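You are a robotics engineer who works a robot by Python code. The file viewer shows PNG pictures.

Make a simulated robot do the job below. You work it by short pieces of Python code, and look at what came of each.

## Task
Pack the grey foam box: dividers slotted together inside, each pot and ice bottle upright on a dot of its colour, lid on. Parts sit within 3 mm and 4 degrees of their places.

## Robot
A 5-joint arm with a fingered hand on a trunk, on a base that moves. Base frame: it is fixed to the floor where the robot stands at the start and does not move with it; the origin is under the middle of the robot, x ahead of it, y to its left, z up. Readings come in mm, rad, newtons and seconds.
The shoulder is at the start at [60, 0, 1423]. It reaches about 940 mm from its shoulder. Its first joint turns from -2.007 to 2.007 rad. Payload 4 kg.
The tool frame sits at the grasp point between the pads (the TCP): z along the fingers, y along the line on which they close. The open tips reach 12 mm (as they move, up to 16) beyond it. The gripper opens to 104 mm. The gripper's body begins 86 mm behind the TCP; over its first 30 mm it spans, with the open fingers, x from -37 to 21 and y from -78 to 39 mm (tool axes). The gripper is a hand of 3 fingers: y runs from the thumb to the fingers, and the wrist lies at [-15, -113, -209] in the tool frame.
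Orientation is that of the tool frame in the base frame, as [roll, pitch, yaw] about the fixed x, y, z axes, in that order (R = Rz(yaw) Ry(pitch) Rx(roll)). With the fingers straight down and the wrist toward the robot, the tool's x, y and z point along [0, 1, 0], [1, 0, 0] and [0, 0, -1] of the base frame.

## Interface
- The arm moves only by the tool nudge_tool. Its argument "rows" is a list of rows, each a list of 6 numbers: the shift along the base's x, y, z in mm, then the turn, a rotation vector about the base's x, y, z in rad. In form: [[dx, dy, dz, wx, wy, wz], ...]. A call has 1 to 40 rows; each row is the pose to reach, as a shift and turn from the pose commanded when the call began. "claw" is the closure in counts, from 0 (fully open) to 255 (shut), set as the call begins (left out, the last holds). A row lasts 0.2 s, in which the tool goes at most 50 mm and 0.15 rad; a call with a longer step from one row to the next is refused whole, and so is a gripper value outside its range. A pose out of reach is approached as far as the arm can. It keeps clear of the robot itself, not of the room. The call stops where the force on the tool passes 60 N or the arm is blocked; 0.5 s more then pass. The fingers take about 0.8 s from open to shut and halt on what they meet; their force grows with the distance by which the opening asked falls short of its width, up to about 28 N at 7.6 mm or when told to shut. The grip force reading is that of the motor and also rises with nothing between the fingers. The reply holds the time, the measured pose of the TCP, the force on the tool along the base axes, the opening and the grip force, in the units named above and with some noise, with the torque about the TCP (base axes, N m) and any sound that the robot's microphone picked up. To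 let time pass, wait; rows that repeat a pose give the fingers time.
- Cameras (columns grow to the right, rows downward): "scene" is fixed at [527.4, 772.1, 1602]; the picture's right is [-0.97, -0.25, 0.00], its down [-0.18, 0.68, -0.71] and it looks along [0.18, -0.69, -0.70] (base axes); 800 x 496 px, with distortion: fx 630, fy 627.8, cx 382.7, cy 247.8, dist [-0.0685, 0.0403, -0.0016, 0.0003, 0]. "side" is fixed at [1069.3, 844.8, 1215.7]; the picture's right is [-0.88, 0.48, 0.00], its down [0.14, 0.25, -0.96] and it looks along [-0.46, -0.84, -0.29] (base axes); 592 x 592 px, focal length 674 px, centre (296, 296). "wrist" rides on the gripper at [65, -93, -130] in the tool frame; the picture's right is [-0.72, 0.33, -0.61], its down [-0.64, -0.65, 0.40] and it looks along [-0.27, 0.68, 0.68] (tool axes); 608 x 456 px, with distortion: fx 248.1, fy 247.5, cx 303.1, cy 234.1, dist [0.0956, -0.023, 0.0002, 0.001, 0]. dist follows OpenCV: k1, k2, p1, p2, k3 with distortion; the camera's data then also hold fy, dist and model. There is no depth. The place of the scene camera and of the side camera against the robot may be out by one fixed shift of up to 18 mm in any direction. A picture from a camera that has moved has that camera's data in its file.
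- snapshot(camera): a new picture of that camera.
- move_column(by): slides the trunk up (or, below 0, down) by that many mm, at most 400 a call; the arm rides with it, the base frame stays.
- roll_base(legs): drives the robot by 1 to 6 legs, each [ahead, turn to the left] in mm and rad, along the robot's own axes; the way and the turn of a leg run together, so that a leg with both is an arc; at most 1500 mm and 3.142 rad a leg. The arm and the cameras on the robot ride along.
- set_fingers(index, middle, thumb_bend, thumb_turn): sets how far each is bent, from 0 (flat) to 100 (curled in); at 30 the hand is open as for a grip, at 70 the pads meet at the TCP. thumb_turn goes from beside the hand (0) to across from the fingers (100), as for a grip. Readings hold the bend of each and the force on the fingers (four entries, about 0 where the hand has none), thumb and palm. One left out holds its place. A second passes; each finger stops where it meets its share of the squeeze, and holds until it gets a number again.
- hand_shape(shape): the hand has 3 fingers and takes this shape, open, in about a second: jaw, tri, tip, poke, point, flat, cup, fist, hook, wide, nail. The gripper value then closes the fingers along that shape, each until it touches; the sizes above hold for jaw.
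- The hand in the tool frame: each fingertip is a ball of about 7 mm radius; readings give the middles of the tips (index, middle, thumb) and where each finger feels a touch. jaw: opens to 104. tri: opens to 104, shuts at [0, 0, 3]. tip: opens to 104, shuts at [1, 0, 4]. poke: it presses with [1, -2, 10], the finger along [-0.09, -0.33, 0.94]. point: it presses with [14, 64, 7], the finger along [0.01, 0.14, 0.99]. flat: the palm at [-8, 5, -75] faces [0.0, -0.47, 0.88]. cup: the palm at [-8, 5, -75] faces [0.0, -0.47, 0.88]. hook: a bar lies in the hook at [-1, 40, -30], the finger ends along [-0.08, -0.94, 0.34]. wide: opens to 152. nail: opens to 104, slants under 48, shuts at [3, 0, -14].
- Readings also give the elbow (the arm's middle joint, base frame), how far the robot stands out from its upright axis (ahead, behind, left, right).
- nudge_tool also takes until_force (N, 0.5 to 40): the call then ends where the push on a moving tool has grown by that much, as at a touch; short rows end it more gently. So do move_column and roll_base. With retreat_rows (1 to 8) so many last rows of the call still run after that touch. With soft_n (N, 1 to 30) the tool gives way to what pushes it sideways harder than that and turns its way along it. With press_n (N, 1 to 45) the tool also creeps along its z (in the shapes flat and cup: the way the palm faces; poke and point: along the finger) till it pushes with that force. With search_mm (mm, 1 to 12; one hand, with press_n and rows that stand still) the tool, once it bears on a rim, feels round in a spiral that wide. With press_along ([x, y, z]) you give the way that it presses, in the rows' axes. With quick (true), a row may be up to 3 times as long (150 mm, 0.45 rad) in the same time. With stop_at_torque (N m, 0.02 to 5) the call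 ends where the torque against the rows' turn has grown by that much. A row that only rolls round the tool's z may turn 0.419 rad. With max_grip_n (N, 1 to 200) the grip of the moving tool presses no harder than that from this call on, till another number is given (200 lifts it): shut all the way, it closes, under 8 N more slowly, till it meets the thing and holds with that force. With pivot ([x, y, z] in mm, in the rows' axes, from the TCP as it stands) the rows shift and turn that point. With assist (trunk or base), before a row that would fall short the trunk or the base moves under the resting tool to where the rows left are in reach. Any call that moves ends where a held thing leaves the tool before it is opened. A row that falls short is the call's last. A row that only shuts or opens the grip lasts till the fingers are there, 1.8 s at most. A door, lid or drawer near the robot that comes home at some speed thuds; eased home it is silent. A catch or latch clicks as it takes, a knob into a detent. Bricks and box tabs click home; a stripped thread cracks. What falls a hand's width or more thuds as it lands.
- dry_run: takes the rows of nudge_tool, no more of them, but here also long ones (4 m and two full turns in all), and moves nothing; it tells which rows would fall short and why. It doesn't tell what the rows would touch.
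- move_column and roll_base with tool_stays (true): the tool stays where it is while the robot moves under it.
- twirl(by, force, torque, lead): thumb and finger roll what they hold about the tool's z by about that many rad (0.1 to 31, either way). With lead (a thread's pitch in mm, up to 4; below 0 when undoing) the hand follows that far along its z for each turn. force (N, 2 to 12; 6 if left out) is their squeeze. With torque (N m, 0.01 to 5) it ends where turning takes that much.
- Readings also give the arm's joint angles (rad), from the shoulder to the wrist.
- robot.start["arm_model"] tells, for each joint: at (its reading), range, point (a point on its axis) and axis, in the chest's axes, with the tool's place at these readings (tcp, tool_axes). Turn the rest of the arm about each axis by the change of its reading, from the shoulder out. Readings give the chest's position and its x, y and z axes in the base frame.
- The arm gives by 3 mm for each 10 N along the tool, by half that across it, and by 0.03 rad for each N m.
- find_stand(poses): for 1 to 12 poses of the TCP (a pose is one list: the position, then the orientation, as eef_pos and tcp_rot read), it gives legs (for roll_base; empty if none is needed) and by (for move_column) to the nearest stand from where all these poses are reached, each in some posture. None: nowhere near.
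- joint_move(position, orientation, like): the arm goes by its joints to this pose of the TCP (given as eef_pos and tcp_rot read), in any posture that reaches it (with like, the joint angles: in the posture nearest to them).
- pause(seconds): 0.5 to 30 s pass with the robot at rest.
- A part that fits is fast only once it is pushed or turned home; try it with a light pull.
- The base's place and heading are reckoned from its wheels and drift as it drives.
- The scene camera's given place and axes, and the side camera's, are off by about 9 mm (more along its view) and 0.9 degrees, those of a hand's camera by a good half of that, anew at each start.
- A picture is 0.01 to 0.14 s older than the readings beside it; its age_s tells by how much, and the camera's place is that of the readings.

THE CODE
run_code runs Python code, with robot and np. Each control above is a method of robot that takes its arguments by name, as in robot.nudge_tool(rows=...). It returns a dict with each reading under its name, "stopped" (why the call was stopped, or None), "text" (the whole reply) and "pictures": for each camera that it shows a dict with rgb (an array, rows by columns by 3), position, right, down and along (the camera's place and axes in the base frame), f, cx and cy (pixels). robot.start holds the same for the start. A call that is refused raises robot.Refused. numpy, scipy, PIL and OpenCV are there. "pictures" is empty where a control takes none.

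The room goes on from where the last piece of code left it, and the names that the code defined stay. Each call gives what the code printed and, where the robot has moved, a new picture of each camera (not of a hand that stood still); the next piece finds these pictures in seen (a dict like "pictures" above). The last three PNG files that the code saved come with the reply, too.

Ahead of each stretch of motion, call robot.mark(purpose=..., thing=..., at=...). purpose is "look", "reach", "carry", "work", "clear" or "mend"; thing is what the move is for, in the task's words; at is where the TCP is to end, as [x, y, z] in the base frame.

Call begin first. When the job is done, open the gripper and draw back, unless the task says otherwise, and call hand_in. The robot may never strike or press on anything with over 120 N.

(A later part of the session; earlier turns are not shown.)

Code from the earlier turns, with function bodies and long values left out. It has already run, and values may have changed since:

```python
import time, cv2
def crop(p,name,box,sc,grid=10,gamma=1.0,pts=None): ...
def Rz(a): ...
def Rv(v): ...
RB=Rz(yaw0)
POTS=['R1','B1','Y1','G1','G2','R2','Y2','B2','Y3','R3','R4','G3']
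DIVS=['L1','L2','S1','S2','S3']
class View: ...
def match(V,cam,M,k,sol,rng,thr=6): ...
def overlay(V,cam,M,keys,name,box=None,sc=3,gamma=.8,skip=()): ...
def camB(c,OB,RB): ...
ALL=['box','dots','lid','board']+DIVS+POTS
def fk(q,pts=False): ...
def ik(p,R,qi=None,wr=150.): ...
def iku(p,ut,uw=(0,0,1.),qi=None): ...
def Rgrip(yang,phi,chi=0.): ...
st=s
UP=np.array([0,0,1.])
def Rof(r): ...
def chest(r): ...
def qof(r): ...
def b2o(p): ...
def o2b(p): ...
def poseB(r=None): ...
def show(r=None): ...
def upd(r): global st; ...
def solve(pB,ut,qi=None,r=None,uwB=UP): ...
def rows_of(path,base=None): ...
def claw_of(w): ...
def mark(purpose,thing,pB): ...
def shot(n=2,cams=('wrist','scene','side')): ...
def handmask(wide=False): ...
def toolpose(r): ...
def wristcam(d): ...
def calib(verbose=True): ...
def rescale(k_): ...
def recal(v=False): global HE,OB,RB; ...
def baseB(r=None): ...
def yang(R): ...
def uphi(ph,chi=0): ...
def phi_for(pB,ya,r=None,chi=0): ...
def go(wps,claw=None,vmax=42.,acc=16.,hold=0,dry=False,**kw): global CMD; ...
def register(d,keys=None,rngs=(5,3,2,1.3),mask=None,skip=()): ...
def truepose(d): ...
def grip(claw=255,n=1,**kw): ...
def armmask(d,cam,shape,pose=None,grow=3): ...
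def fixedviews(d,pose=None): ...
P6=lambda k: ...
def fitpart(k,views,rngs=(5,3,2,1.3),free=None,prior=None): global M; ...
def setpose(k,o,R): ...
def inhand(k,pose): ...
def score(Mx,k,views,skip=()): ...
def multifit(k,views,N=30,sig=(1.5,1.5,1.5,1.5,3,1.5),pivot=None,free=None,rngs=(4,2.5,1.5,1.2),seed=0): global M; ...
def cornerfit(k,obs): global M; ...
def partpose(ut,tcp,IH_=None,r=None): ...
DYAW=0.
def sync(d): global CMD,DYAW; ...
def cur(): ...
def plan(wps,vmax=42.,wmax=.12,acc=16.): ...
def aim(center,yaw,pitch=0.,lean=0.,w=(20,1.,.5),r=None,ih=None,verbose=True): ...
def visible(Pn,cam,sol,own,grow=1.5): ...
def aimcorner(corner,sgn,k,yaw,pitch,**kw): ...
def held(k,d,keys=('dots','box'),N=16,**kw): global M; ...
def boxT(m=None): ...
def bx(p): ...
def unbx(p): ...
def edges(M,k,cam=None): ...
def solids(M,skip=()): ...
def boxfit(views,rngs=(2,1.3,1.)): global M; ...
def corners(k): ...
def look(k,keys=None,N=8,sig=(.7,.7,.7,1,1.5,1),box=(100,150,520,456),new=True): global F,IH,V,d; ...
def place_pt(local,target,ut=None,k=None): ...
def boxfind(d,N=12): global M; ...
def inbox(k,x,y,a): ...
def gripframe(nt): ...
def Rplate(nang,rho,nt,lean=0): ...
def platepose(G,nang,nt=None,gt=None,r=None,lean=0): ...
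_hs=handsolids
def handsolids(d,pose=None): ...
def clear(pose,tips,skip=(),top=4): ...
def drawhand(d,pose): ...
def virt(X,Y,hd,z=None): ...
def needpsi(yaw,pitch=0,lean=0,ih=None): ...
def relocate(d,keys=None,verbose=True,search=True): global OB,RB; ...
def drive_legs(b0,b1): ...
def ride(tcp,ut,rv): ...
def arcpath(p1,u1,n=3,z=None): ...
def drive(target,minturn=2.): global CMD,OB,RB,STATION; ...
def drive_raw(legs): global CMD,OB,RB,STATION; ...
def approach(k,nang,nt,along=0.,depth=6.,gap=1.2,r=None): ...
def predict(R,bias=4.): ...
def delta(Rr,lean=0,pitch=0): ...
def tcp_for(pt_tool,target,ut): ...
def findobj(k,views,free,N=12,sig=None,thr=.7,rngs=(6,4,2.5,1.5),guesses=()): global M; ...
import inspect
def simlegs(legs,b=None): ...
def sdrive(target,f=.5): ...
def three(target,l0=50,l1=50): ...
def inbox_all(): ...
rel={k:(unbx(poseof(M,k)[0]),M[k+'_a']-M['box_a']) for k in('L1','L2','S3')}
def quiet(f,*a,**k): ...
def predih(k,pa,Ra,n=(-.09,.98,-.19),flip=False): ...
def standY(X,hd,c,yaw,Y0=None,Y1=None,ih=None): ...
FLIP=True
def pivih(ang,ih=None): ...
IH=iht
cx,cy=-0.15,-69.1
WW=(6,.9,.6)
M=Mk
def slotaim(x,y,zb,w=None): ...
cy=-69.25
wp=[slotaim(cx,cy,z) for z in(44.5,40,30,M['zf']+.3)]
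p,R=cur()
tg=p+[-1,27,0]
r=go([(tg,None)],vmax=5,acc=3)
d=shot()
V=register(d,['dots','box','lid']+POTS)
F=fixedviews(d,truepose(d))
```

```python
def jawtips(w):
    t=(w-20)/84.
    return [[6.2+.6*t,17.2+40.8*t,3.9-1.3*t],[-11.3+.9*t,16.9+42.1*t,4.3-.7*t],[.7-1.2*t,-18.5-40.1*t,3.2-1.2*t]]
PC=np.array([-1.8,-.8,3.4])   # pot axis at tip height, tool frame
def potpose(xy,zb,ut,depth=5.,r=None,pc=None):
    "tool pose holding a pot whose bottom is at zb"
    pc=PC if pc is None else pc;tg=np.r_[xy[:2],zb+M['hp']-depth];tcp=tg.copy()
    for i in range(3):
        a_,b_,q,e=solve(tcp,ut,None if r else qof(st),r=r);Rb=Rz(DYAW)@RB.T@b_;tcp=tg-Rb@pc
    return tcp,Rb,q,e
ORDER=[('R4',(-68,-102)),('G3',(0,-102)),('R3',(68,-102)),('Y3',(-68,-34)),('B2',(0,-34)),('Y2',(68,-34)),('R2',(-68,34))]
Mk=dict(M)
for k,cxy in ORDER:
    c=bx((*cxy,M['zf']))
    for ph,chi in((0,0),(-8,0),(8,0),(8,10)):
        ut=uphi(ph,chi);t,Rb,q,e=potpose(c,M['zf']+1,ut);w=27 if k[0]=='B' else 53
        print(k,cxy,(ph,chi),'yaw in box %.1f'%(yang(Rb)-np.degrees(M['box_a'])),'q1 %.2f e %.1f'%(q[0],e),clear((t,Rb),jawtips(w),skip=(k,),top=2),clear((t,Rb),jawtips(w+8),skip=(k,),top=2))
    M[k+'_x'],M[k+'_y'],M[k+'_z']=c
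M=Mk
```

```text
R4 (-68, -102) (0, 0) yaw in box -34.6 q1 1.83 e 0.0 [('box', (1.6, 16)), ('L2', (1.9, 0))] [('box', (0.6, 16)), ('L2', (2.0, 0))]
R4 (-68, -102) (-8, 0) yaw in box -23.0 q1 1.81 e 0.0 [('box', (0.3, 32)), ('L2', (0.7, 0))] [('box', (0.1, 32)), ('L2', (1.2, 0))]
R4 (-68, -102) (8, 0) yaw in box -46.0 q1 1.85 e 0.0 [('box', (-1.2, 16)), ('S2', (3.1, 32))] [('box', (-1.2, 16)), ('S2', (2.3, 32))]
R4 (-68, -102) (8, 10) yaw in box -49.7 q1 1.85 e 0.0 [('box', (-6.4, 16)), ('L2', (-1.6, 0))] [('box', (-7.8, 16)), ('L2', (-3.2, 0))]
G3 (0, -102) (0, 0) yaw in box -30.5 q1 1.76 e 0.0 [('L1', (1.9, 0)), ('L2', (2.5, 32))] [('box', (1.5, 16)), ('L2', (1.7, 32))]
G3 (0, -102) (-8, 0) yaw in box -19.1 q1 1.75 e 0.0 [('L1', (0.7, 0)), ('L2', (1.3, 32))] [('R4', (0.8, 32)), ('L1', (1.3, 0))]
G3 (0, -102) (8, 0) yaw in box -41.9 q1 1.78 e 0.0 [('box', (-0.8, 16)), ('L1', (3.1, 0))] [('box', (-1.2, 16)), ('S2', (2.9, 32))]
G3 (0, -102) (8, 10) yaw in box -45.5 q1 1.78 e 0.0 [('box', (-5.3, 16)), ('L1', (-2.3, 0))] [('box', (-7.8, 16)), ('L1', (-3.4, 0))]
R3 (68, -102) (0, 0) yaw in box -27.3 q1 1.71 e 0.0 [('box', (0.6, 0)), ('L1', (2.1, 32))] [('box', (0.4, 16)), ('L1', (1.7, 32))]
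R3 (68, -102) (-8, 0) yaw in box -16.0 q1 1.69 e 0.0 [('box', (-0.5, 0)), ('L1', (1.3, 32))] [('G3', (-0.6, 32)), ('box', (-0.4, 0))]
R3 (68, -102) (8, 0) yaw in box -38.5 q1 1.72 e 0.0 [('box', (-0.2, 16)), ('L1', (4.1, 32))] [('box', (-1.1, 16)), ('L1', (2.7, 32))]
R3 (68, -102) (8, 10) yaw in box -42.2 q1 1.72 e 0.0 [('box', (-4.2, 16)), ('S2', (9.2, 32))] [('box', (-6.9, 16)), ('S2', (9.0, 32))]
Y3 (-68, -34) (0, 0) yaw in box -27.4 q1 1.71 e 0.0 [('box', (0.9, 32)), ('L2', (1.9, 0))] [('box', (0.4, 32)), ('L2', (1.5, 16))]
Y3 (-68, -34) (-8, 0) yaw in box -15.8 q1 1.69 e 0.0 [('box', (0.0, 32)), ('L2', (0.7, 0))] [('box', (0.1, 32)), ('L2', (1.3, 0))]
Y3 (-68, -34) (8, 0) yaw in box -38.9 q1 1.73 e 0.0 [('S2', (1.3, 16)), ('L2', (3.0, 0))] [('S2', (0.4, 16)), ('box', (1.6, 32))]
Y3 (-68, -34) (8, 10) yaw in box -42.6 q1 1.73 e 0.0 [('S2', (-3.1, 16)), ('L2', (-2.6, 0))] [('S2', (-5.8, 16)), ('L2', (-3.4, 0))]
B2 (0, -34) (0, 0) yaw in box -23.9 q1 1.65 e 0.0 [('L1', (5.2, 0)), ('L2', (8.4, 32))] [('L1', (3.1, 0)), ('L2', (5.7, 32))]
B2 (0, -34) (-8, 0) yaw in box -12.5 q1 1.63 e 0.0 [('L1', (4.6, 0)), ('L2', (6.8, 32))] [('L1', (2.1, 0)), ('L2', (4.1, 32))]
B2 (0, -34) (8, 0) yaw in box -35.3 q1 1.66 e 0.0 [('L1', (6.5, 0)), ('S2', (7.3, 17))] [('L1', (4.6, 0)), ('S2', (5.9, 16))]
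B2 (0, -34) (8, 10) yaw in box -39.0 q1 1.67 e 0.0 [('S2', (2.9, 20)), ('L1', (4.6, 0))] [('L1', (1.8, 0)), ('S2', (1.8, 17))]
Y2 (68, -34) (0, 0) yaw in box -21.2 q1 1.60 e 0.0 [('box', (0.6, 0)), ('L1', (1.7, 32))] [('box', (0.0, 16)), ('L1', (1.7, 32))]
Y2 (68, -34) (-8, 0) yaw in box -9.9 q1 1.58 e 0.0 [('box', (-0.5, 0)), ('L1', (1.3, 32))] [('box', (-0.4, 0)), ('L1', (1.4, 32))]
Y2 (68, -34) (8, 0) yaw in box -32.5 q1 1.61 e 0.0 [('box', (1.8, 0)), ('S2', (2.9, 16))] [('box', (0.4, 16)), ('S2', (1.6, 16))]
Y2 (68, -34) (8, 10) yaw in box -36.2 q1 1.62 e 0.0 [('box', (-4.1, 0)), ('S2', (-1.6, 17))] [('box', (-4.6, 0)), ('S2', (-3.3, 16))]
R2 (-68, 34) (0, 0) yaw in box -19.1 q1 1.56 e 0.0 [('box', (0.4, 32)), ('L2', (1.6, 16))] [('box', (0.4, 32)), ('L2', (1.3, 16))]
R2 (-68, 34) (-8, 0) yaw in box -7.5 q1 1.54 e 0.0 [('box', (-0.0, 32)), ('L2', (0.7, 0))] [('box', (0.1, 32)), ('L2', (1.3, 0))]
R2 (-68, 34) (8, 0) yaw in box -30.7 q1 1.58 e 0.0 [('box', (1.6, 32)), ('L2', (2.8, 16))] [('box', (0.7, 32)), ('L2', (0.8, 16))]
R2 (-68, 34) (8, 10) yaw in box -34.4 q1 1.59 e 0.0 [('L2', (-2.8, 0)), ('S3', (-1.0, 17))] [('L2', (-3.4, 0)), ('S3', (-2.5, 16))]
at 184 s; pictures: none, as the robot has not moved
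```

```python
UV=uphi(0,0)
p,R=cur();u0=R.T@UP
mark('clear','short divider',p+[0,0,54])
r=go([(p+[-1,-2.5,5],None),(p+[-2,-3,34],None),(p+[0,4,56],u0*.9+UV*.1)],vmax=20,acc=8)
k='R4';t,Rb,q,e=potpose(np.array([M[k+'_x'],M[k+'_y']]),0,UV)
mark('reach','red pot',t)
r=go([(np.r_[(p[:2]*.6+t[:2]*.4),122],u0*.4+UV*.6),(t+[-8,-40,50],UV),(t+[0,0,30],UV)],claw=claw_of(72),vmax=44,acc=12,max_grip_n=12)
print(r['fingertips'],r['shape'],r['bend'])
d=shot();HMW=handmask(True)
V=register(d,['box','board']+POTS,mask=HMW);sync(d)
F=fixedviews(d,truepose(d));boxfit(F);inbox_all()
for k in ('L1','L2','S1','S2','S3'):
    findobj(k,F,P6(k),sig=[.5,.5,.3,.003,.01,.003],guesses=[(0,)*6],rngs=(2,1.5,1.2));corners(k)
overlay(V,V.cam,M,ALL,'a.png',None,2.4)
```

```text
t 185.1 stop: None | B [  7.15 -81.97 108.91] yang -70.33 up_t [ 0.49 -0.27 -0.83] F [0.5, -0.6, 0.5] open 20.9 gf 0.1 ff [0.0, 0.1, 0.1, 0.1, 0.1, 0.0]
   err [-0.53  0.36  0.35] [ 1.77  5.33 -1.56]
t 189.6 stop: None | B [124.86 377.94  88.49] yang 22.04 up_t [ 0. -0. -1.] F [0.3, -0.2, 0.4] open 72.3 gf 0.1 ff [0.0, 0.0, 0.1, 0.1, 0.0, 0.0]
   err [-1.07 -0.72 -0.89] [-0.89  3.59 -0.29]
[[6.0, 43.3, 4.3], [-11.2, 42.1, 3.8], [0.0, -44.3, 3.0]] jaw [42.0, 42.0, 42.0, 99.0]
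n 207 med|r| 0.207
pnp-odo [ 1.1  -0.61  0.26] [ 3.15 -2.12 -3.57] sd [0.27 0.25 0.21 1.08 1.38 0.48]
true [126.14 377.32  88.91] dyaw 0.08
box -15.13 -13.12 4.28
L1 score 0.82 n 59 [11.67 -8.77 21.57 95.47 12.42  1.46]
in box: bottom [  30.52 -130.54   24.87] [ 23.57 135.23  18.26] top [  40.78 -129.11   71.55] [ 33.82 136.66  64.94]
L2 score 0.87 n 62 [-51.7  -13.77  17.38 -85.78  -2.97  -0.1 ]
in box: bottom [-36.41 135.05  17.14] [ -36.63 -130.88   17.62] top [-33.93 135.14  64.89] [ -34.16 -130.8    65.37]
S1 score 0.72 n 59 [-19.94  53.68  17.55   4.21   2.47   0.08]
in box: bottom [-98.72  67.09  17.69] [99.08 66.87 17.42] top [-98.66  65.03  65.46] [99.14 64.8  65.19]
S2 score 0.96 n 35 [ -10.12  -82.19   15.56 -175.77  -14.08   -0.07]
in box: bottom [ 98.75 -69.28  15.45] [-99.05 -69.22  15.67] top [ 98.79 -80.91  61.83] [-99.   -80.85  62.05]
S3 score 0.78 n 47 [-16.21  -7.09  18.39   6.03   4.36  -1.15]
in box: bottom [-99.46   3.23  16.4 ] [98.21  8.97 20.37] top [-100.31   -0.44   64.07] [97.36  5.31 68.04]
at 190 s; pictures: scene, wrist, side, a.png
```

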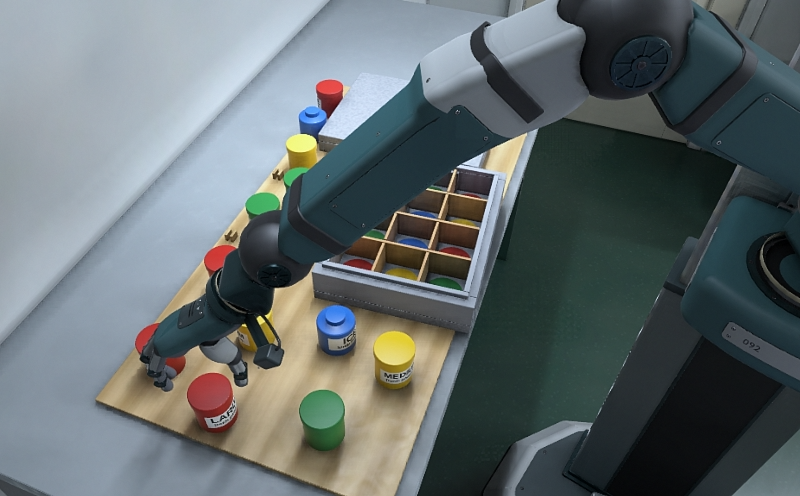

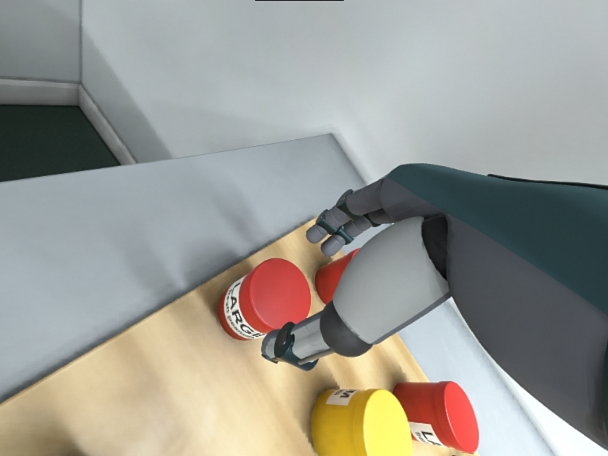

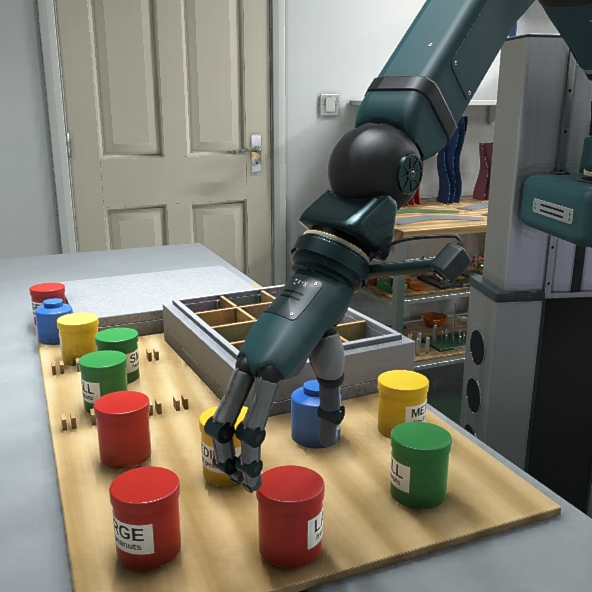

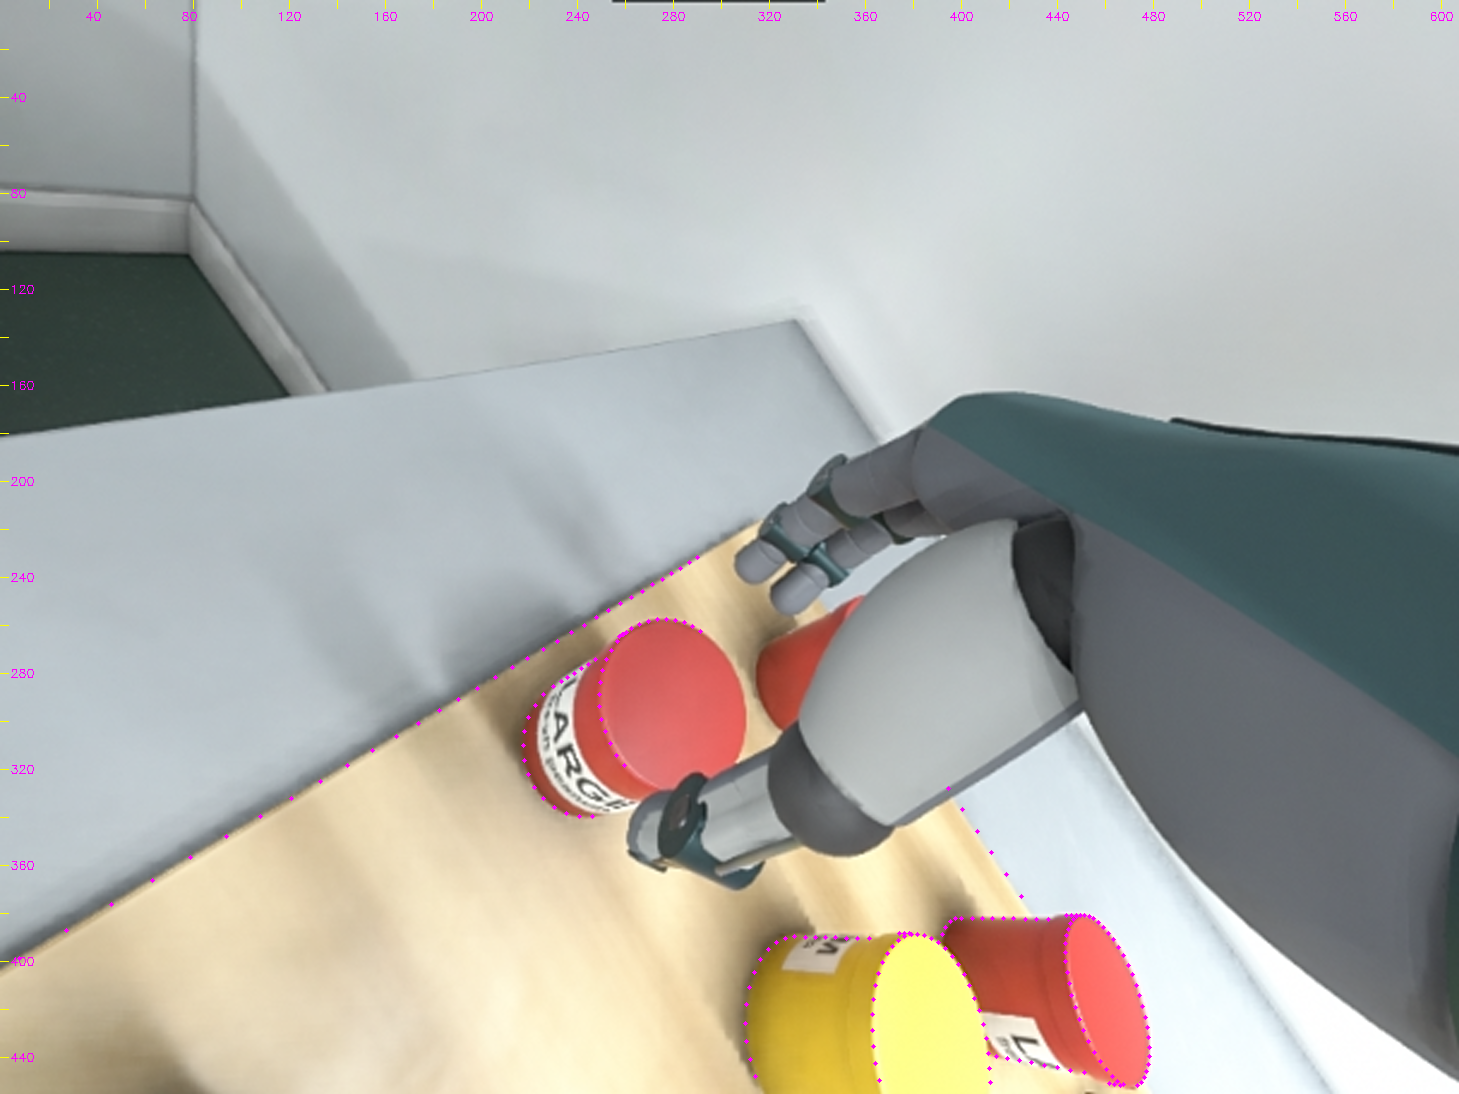

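```python
inbox_all()
k='R4';t,Rb,q,e=potpose(np.array([M[k+'_x'],M[k+'_y']]),0,UV)
r=go([(t,UV)],vmax=14,acc=8)
r=grip(255,1,max_grip_n=12);print(r['fingertips'],r['touch'])
d=shot();V=register(d,['box','board']+[x for x in POTS if x!=k],mask=HMW);sync(d)
overlay(V,V.cam,M,ALL,'a.png',(180,140,460,420),4.5)
crop(d['side'],'b.png',(180,400,400,592),6)
```

```text
t 190.9 stop: None | B [125.74 381.83  58.79] yang 22.38 up_t [-0. -0. -1.] F [0.1, -1.6, -0.6] open 72.3 gf 0.0 ff [0.1, 0.0, 0.0, 0.0, 0.0, 0.0]
   err [-0.17  3.17 -0.59] [-2.92  0.6   5.25]
t 192.5 stop: None | B [125.28 381.55  58.59] yang 22.38 up_t [-0. -0. -1.] F [0.0, -0.3, -0.1] open 46.8 gf 12.1 ff [7.2, 3.9, 0.0, 0.0, 10.8, 0.1]
[[5.6, 28.4, 3.9], [-11.7, 29.8, 4.1], [0.5, -32.3, 2.7]] [[5.6, 23.6, 3.7], [-9.7, 24.8, 3.9], [-0.3, -28.1, 3.9]]
n 129 med|r| 0.244
pnp-odo [ 0.94 -0.34  0.57] [-4.81  7.78 -1.82] sd [0.27 0.28 0.22 1.45 1.76 0.7 ]
true [125.19 380.4   58.4 ] dyaw -0.10
at 193 s; pictures: scene, wrist, side, a.png, b.png
```

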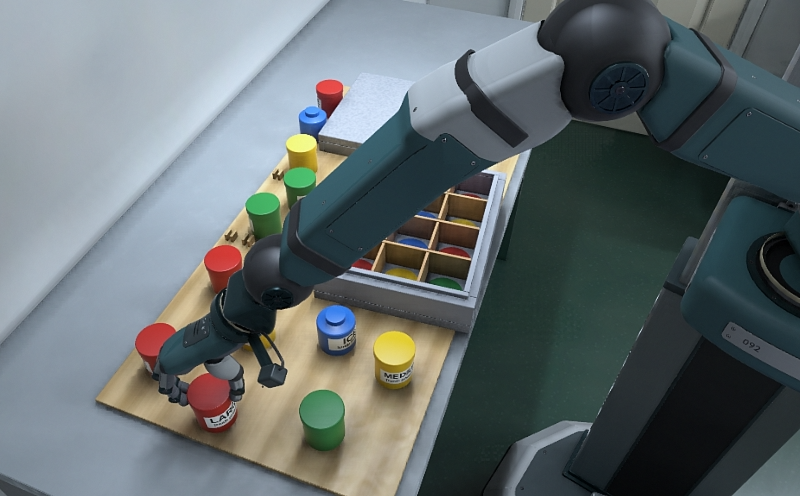

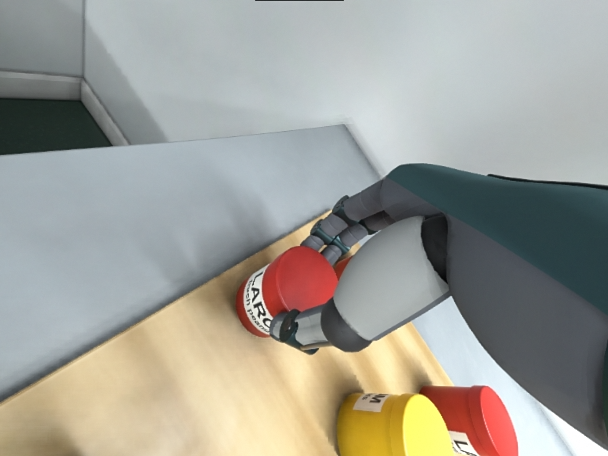

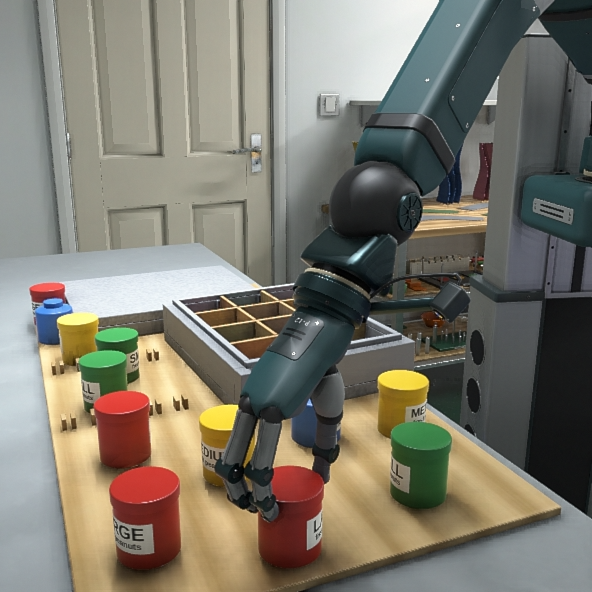

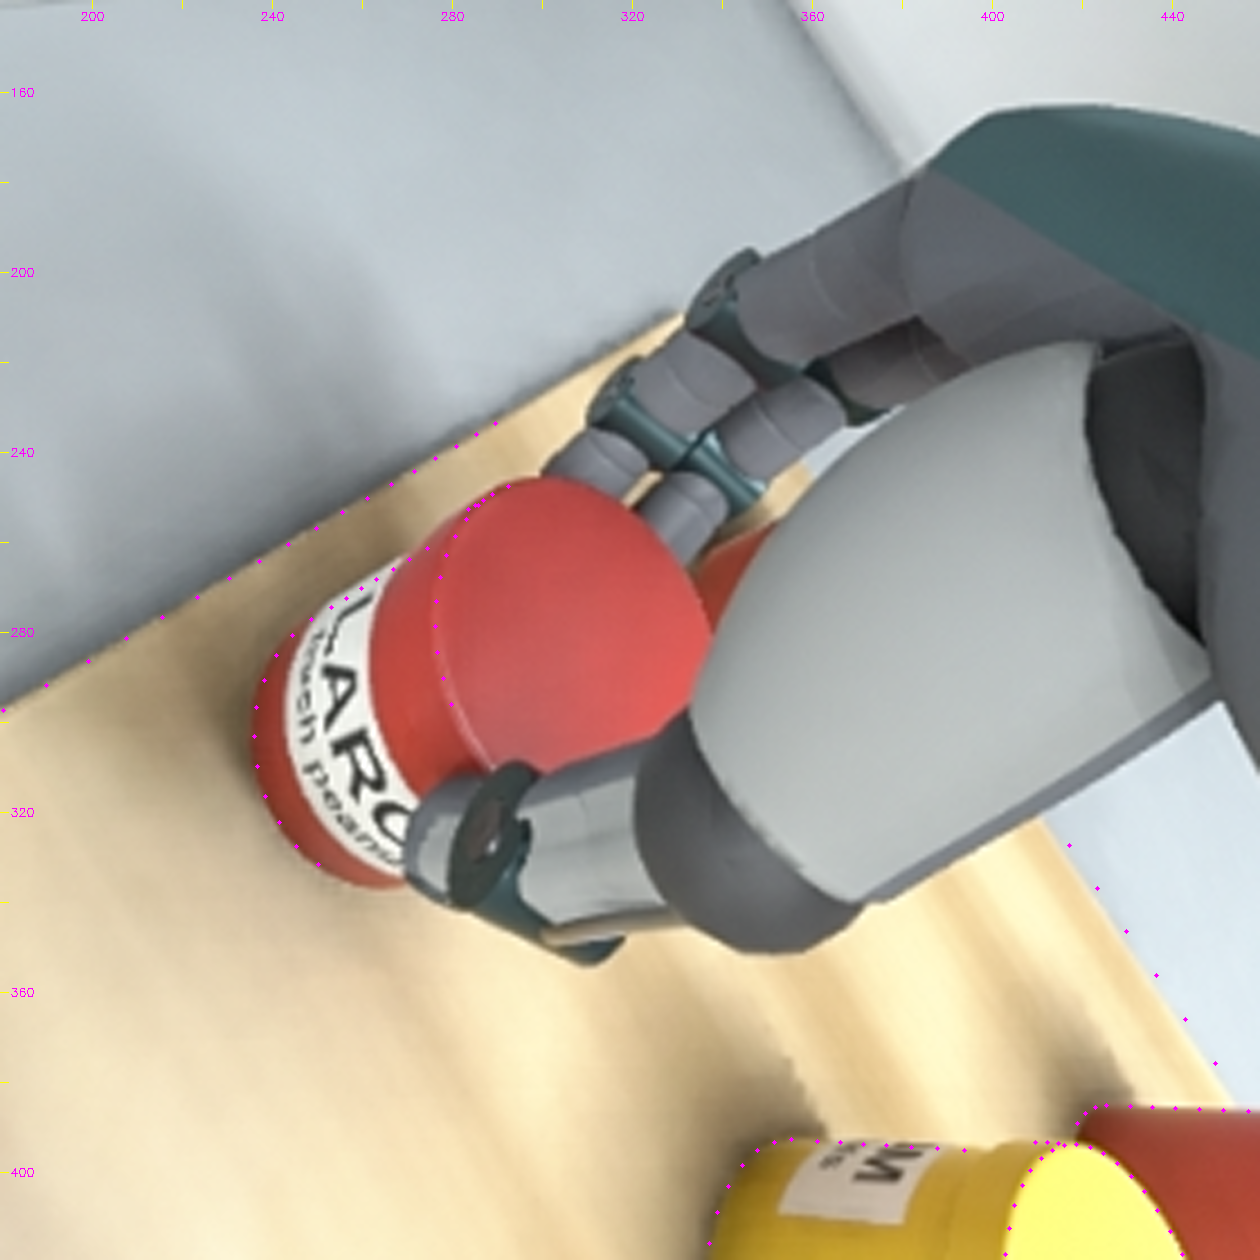

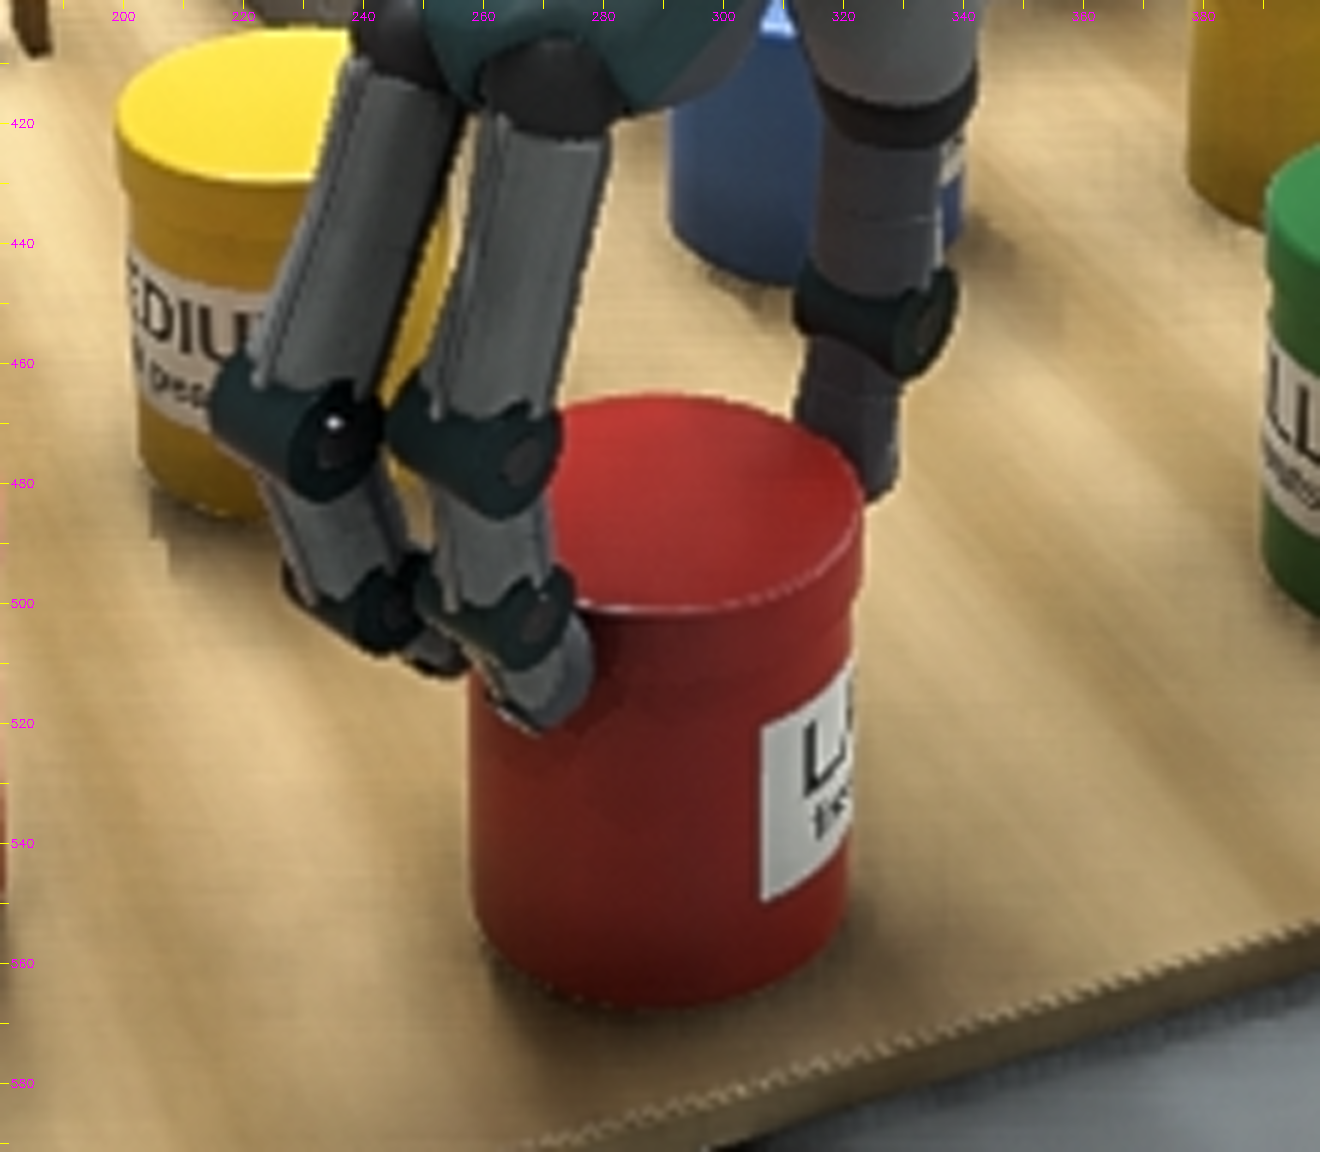

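```python
m=np.zeros((456,608),np.uint8)
cv2.fillPoly(m,[np.array([(608,175),(490,168),(410,158),(385,170),(330,192),(305,226),(297,241),(318,243),(338,258),(342,278),(330,296),(296,303),(270,311),(262,330),(275,345),(310,360),(335,357),(365,347),(450,300),(490,365),(580,440),(608,456)],np.int32)],1);HMP=m>0
def carry(k,cxy,zb=70,ztop=82,vmax=44,pre=None):
    p,R=cur();c=bx((*cxy,0));t,Rb,q,e=potpose(c,zb,UV,depth=DEPTH);dv=(t-p)[:2];D=np.linalg.norm(dv);u=np.r_[dv/D,0]
    zt=ztop+M['hp']-DEPTH+3.4;z0=p[2]
    wp=[(p+[0,0,(zt-z0)*.55]+u*2,UV),(np.r_[p[:2],zt-3]+u*min(38,D*.25),UV),(np.r_[t[:2],zt+2]-u*min(45,D*.3),UV),(np.r_[t[:2],max(t[2]+6,zt-9)]-u*1.5,UV),(t,UV)]
    mark('carry',NAME[k[0]],potpose(c,M['zf'],UV,depth=DEPTH)[0]);return go(wp,vmax=vmax,acc=11)
NAME={'R':'red pot','G':'green pot','Y':'yellow pot','B':'ice bottle'};DEPTH=5.5
PLACED={}
def setplaced():
    for k,v in PLACED.items(): M[k+'_x'],M[k+'_y'],M[k+'_z']=bx((v[0],v[1],M['zf']))
def potlook(k,show_=True):
    global d,V,F,M,PCM
    d=shot();p,R=poseB();o=p+R@PC-[0,0,M['hp']-DEPTH];M[k+'_x'],M[k+'_y'],M[k+'_z']=o
    quiet(boxfit,fixedviews(d,poseB()));inbox_all();setplaced()
    V=register(d,['dots','box','lid','board']+[x for x in POTS if x!=k],mask=HMP,rngs=(6,4,2.5,1.5,1.2));sync(d);p,R=truepose(d);F=fixedviews(d,(p,R))
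    o=p+R@PC-[0,0,M['hp']-DEPTH];M[k+'_x'],M[k+'_y'],M[k+'_z']=o
    findobj(k,[V]+F,[k+'_x',k+'_y',k+'_z'],sig=[1.5,1.5,1.],guesses=[(0,0,0)],rngs=(4,2.5,1.5,1.2),thr=.75)
    o=np.array([M[k+'_x'],M[k+'_y'],M[k+'_z']]);PCM=R.T@(o+[0,0,M['hp']-DEPTH]-p);print('pot in box',unbx(o),'in hand',PCM,'box %.1f %.1f %.2f'%(M['box_x'],M['box_y'],np.degrees(M['box_a'])))
    if show_: overlay(V,V.cam,M,[k,'box','dots']+DIVS+list(PLACED),'a.png',(100,100,480,456),3.4)
k='R4';r=carry(k,(-68,-102));print(r['fingertips'],r['touch'])
potlook(k)
Mk=dict(M)
for kk in ('L1','L2','S1','S2','S3'):
    findobj(kk,[V]+F,P6(kk),sig=[.5,.5,.3,.003,.01,.003],guesses=[(0,)*6],rngs=(3,2,1.5,1.2));corners(kk)
M=Mk
```

```text
t 196.6 stop: None | B [ -74.06 -120.07  129.63] yang -29.87 up_t [-0.    0.01 -1.  ] F [0.3, 0.0, -1.0] open 45.4 gf 12.2 ff [7.4, 4.5, 0.0, 0.1, 11.5, 0.0]
   err [-0.32 -1.32  0.74] [-6.22 -9.74 -1.49]
[[5.5, 28.3, 4.8], [-11.4, 28.8, 3.7], [-0.9, -33.8, 3.3]] [[5.3, 23.9, 4.5], [-10.1, 25.1, 4.7], [-1.5, -28.7, 4.8]]
n 744 med|r| 0.213
pnp-odo [ 0.21  1.4  -0.31] [-2.17  1.38 -2.88] sd [0.09 0.11 0.11 0.36 0.42 0.2 ]
true [ -74.33 -119.09  129.47] dyaw -0.45
R4 score 0.81 n 149 [ -76.89 -121.93   70.9 ]
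pot in box [ -69.56 -103.89   70.9 ] in hand [-3.73 -0.84  3.09] box -15.2 -13.2 4.25
L1 score 0.88 n 284 [18.46 -9.22 17.49 94.2   0.05 -0.04]
in box: bottom [  33.75 -131.54   17.4 ] [ 34.03 134.4   17.57] top [  33.79 -131.57   65.22] [ 34.07 134.37  65.39]
L2 score 0.90 n 253 [-49.16 -14.81  17.45 -85.79   0.03   0.06]
in box: bottom [-33.88 133.84  17.58] [ -34.03 -132.09   17.32] top [-33.91 133.8   65.39] [ -34.06 -132.14   65.13]
S1 score 0.92 n 174 [-19.59  53.56  17.7    4.25  -3.03  -0.  ]
in box: bottom [-98.3   66.87  17.7 ] [99.5  66.85 17.71] top [-98.3   69.39  65.45] [99.5  69.38 65.45]
S2 score 0.90 n 274 [ -11.27  -79.4    17.81 -175.74    0.28   -0.04]
in box: bottom [ 97.93 -66.33  17.73] [-99.87 -66.38  17.88] top [ 97.97 -66.09  65.54] [-99.83 -66.14  65.7 ]
S3 score 0.87 n 257 [-14.91 -12.62  17.91   4.3   -1.34   0.13]
in box: bottom [-98.53   0.44  18.13] [99.26  0.59 17.69] top [-98.43   1.56  65.93] [99.37  1.71 65.49]
at 197 s; pictures: scene, wrist, side, a.png
```

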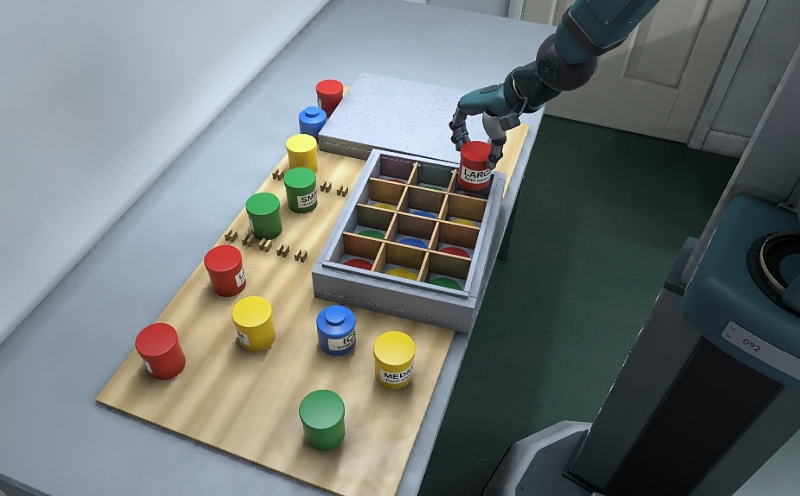

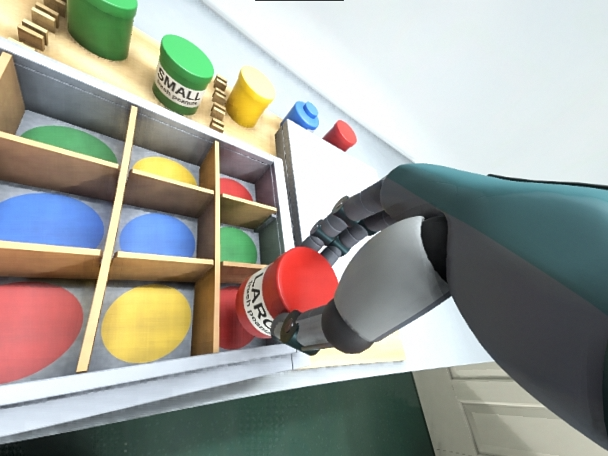

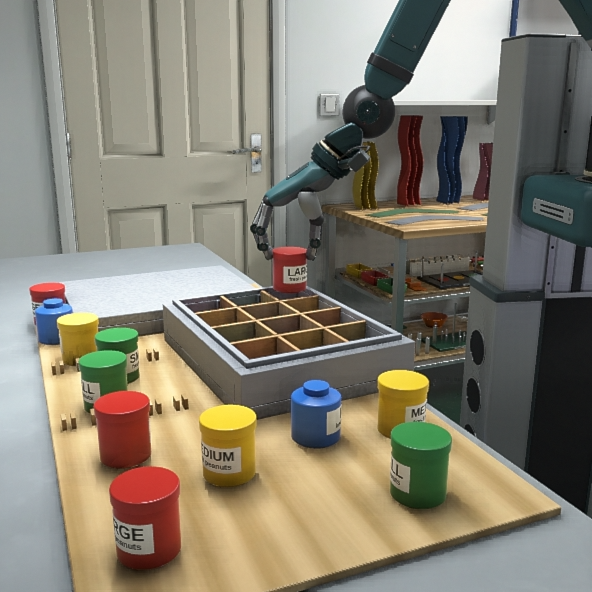

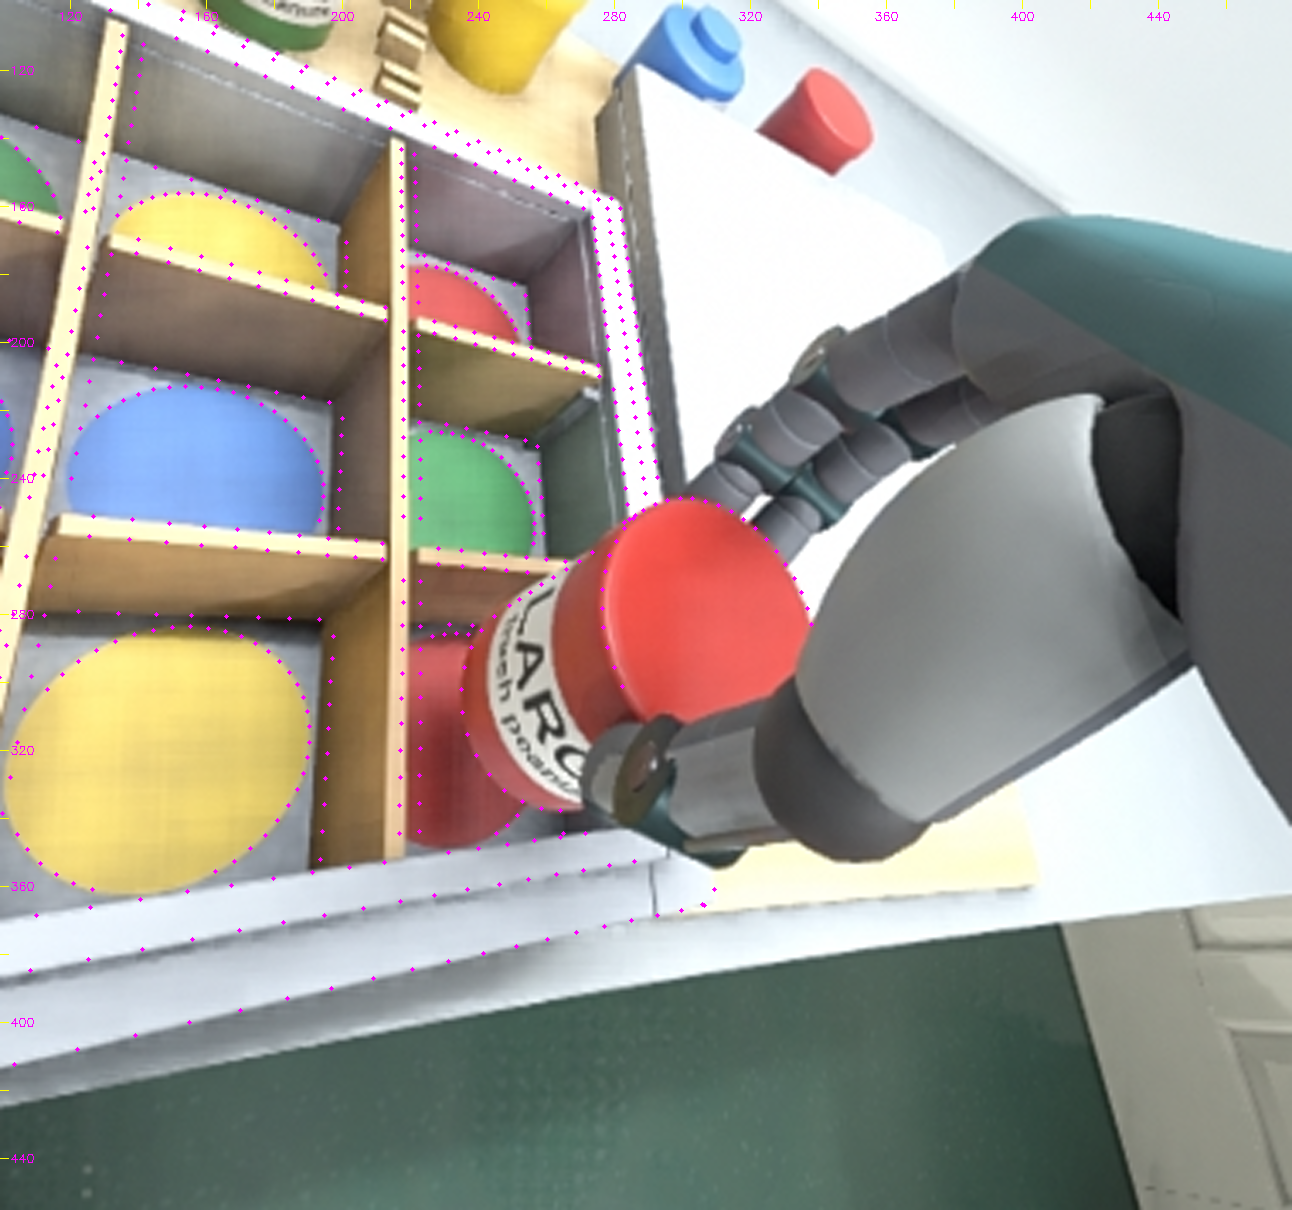

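```python
rel={'L1':(np.array([33.9,1.3]),np.pi/2),'L2':(np.array([-33.95,1.]),-np.pi/2),'S1':(np.array([.5,68.6]),0.),'S2':(np.array([-.9,-66.3]),np.pi),'S3':(np.array([.4,1.2]),0.)};inbox_all()
def lower(k,cxy,zb=None,vmax=14):
    p,R=cur();ut=R.T@UP;zb=M['zf']+1.0 if zb is None else zb
    t,Rb,q,e=potpose(bx((*cxy,0)),zb,ut,depth=DEPTH,pc=PCM)
    mark('carry',NAME[k[0]],t);return go([(np.r_[t[:2],p[2]-(p[2]-t[2])*.3],ut),(t,ut)],vmax=vmax,acc=5)
r=lower(k,(-68,-102));print(r['fingertips'],r['finger forces'])
PC0=PC.copy();PC=PCM.copy();potlook(k);PC=PC0
```

```text
t 198.3 stop: None | B [ -72.65 -116.8    77.33] yang -29.88 up_t [ 0.    0.01 -1.  ] F [-0.1, -0.1, -0.1] open 45.4 gf 12.0 ff [7.3, 4.6, 0.1, 0.0, 11.5, 0.1]
   err [ 0.28  0.28 -0.01] [ 4.91 -0.61 -9.94]
[[5.5, 28.3, 4.8], [-11.4, 28.8, 3.7], [-0.9, -33.8, 3.3]] [7.3, 4.6, 0.1, 0.0, 11.5, 0.1]
n 659 med|r| 0.237
pnp-odo [ 0.96 -0.27 -0.36] [-1.69 -0.43 -2.28] sd [0.06 0.08 0.09 0.28 0.34 0.19]
true [ -71.87 -117.4    77.17] dyaw -0.47
R4 score 0.82 n 77 [ -74.51 -120.26   18.88]
pot in box [ -67.06 -102.42   18.88] in hand [-3.8  -0.89  2.79] box -15.2 -13.1 4.25
at 198 s; pictures: scene, wrist, side, a.png
```

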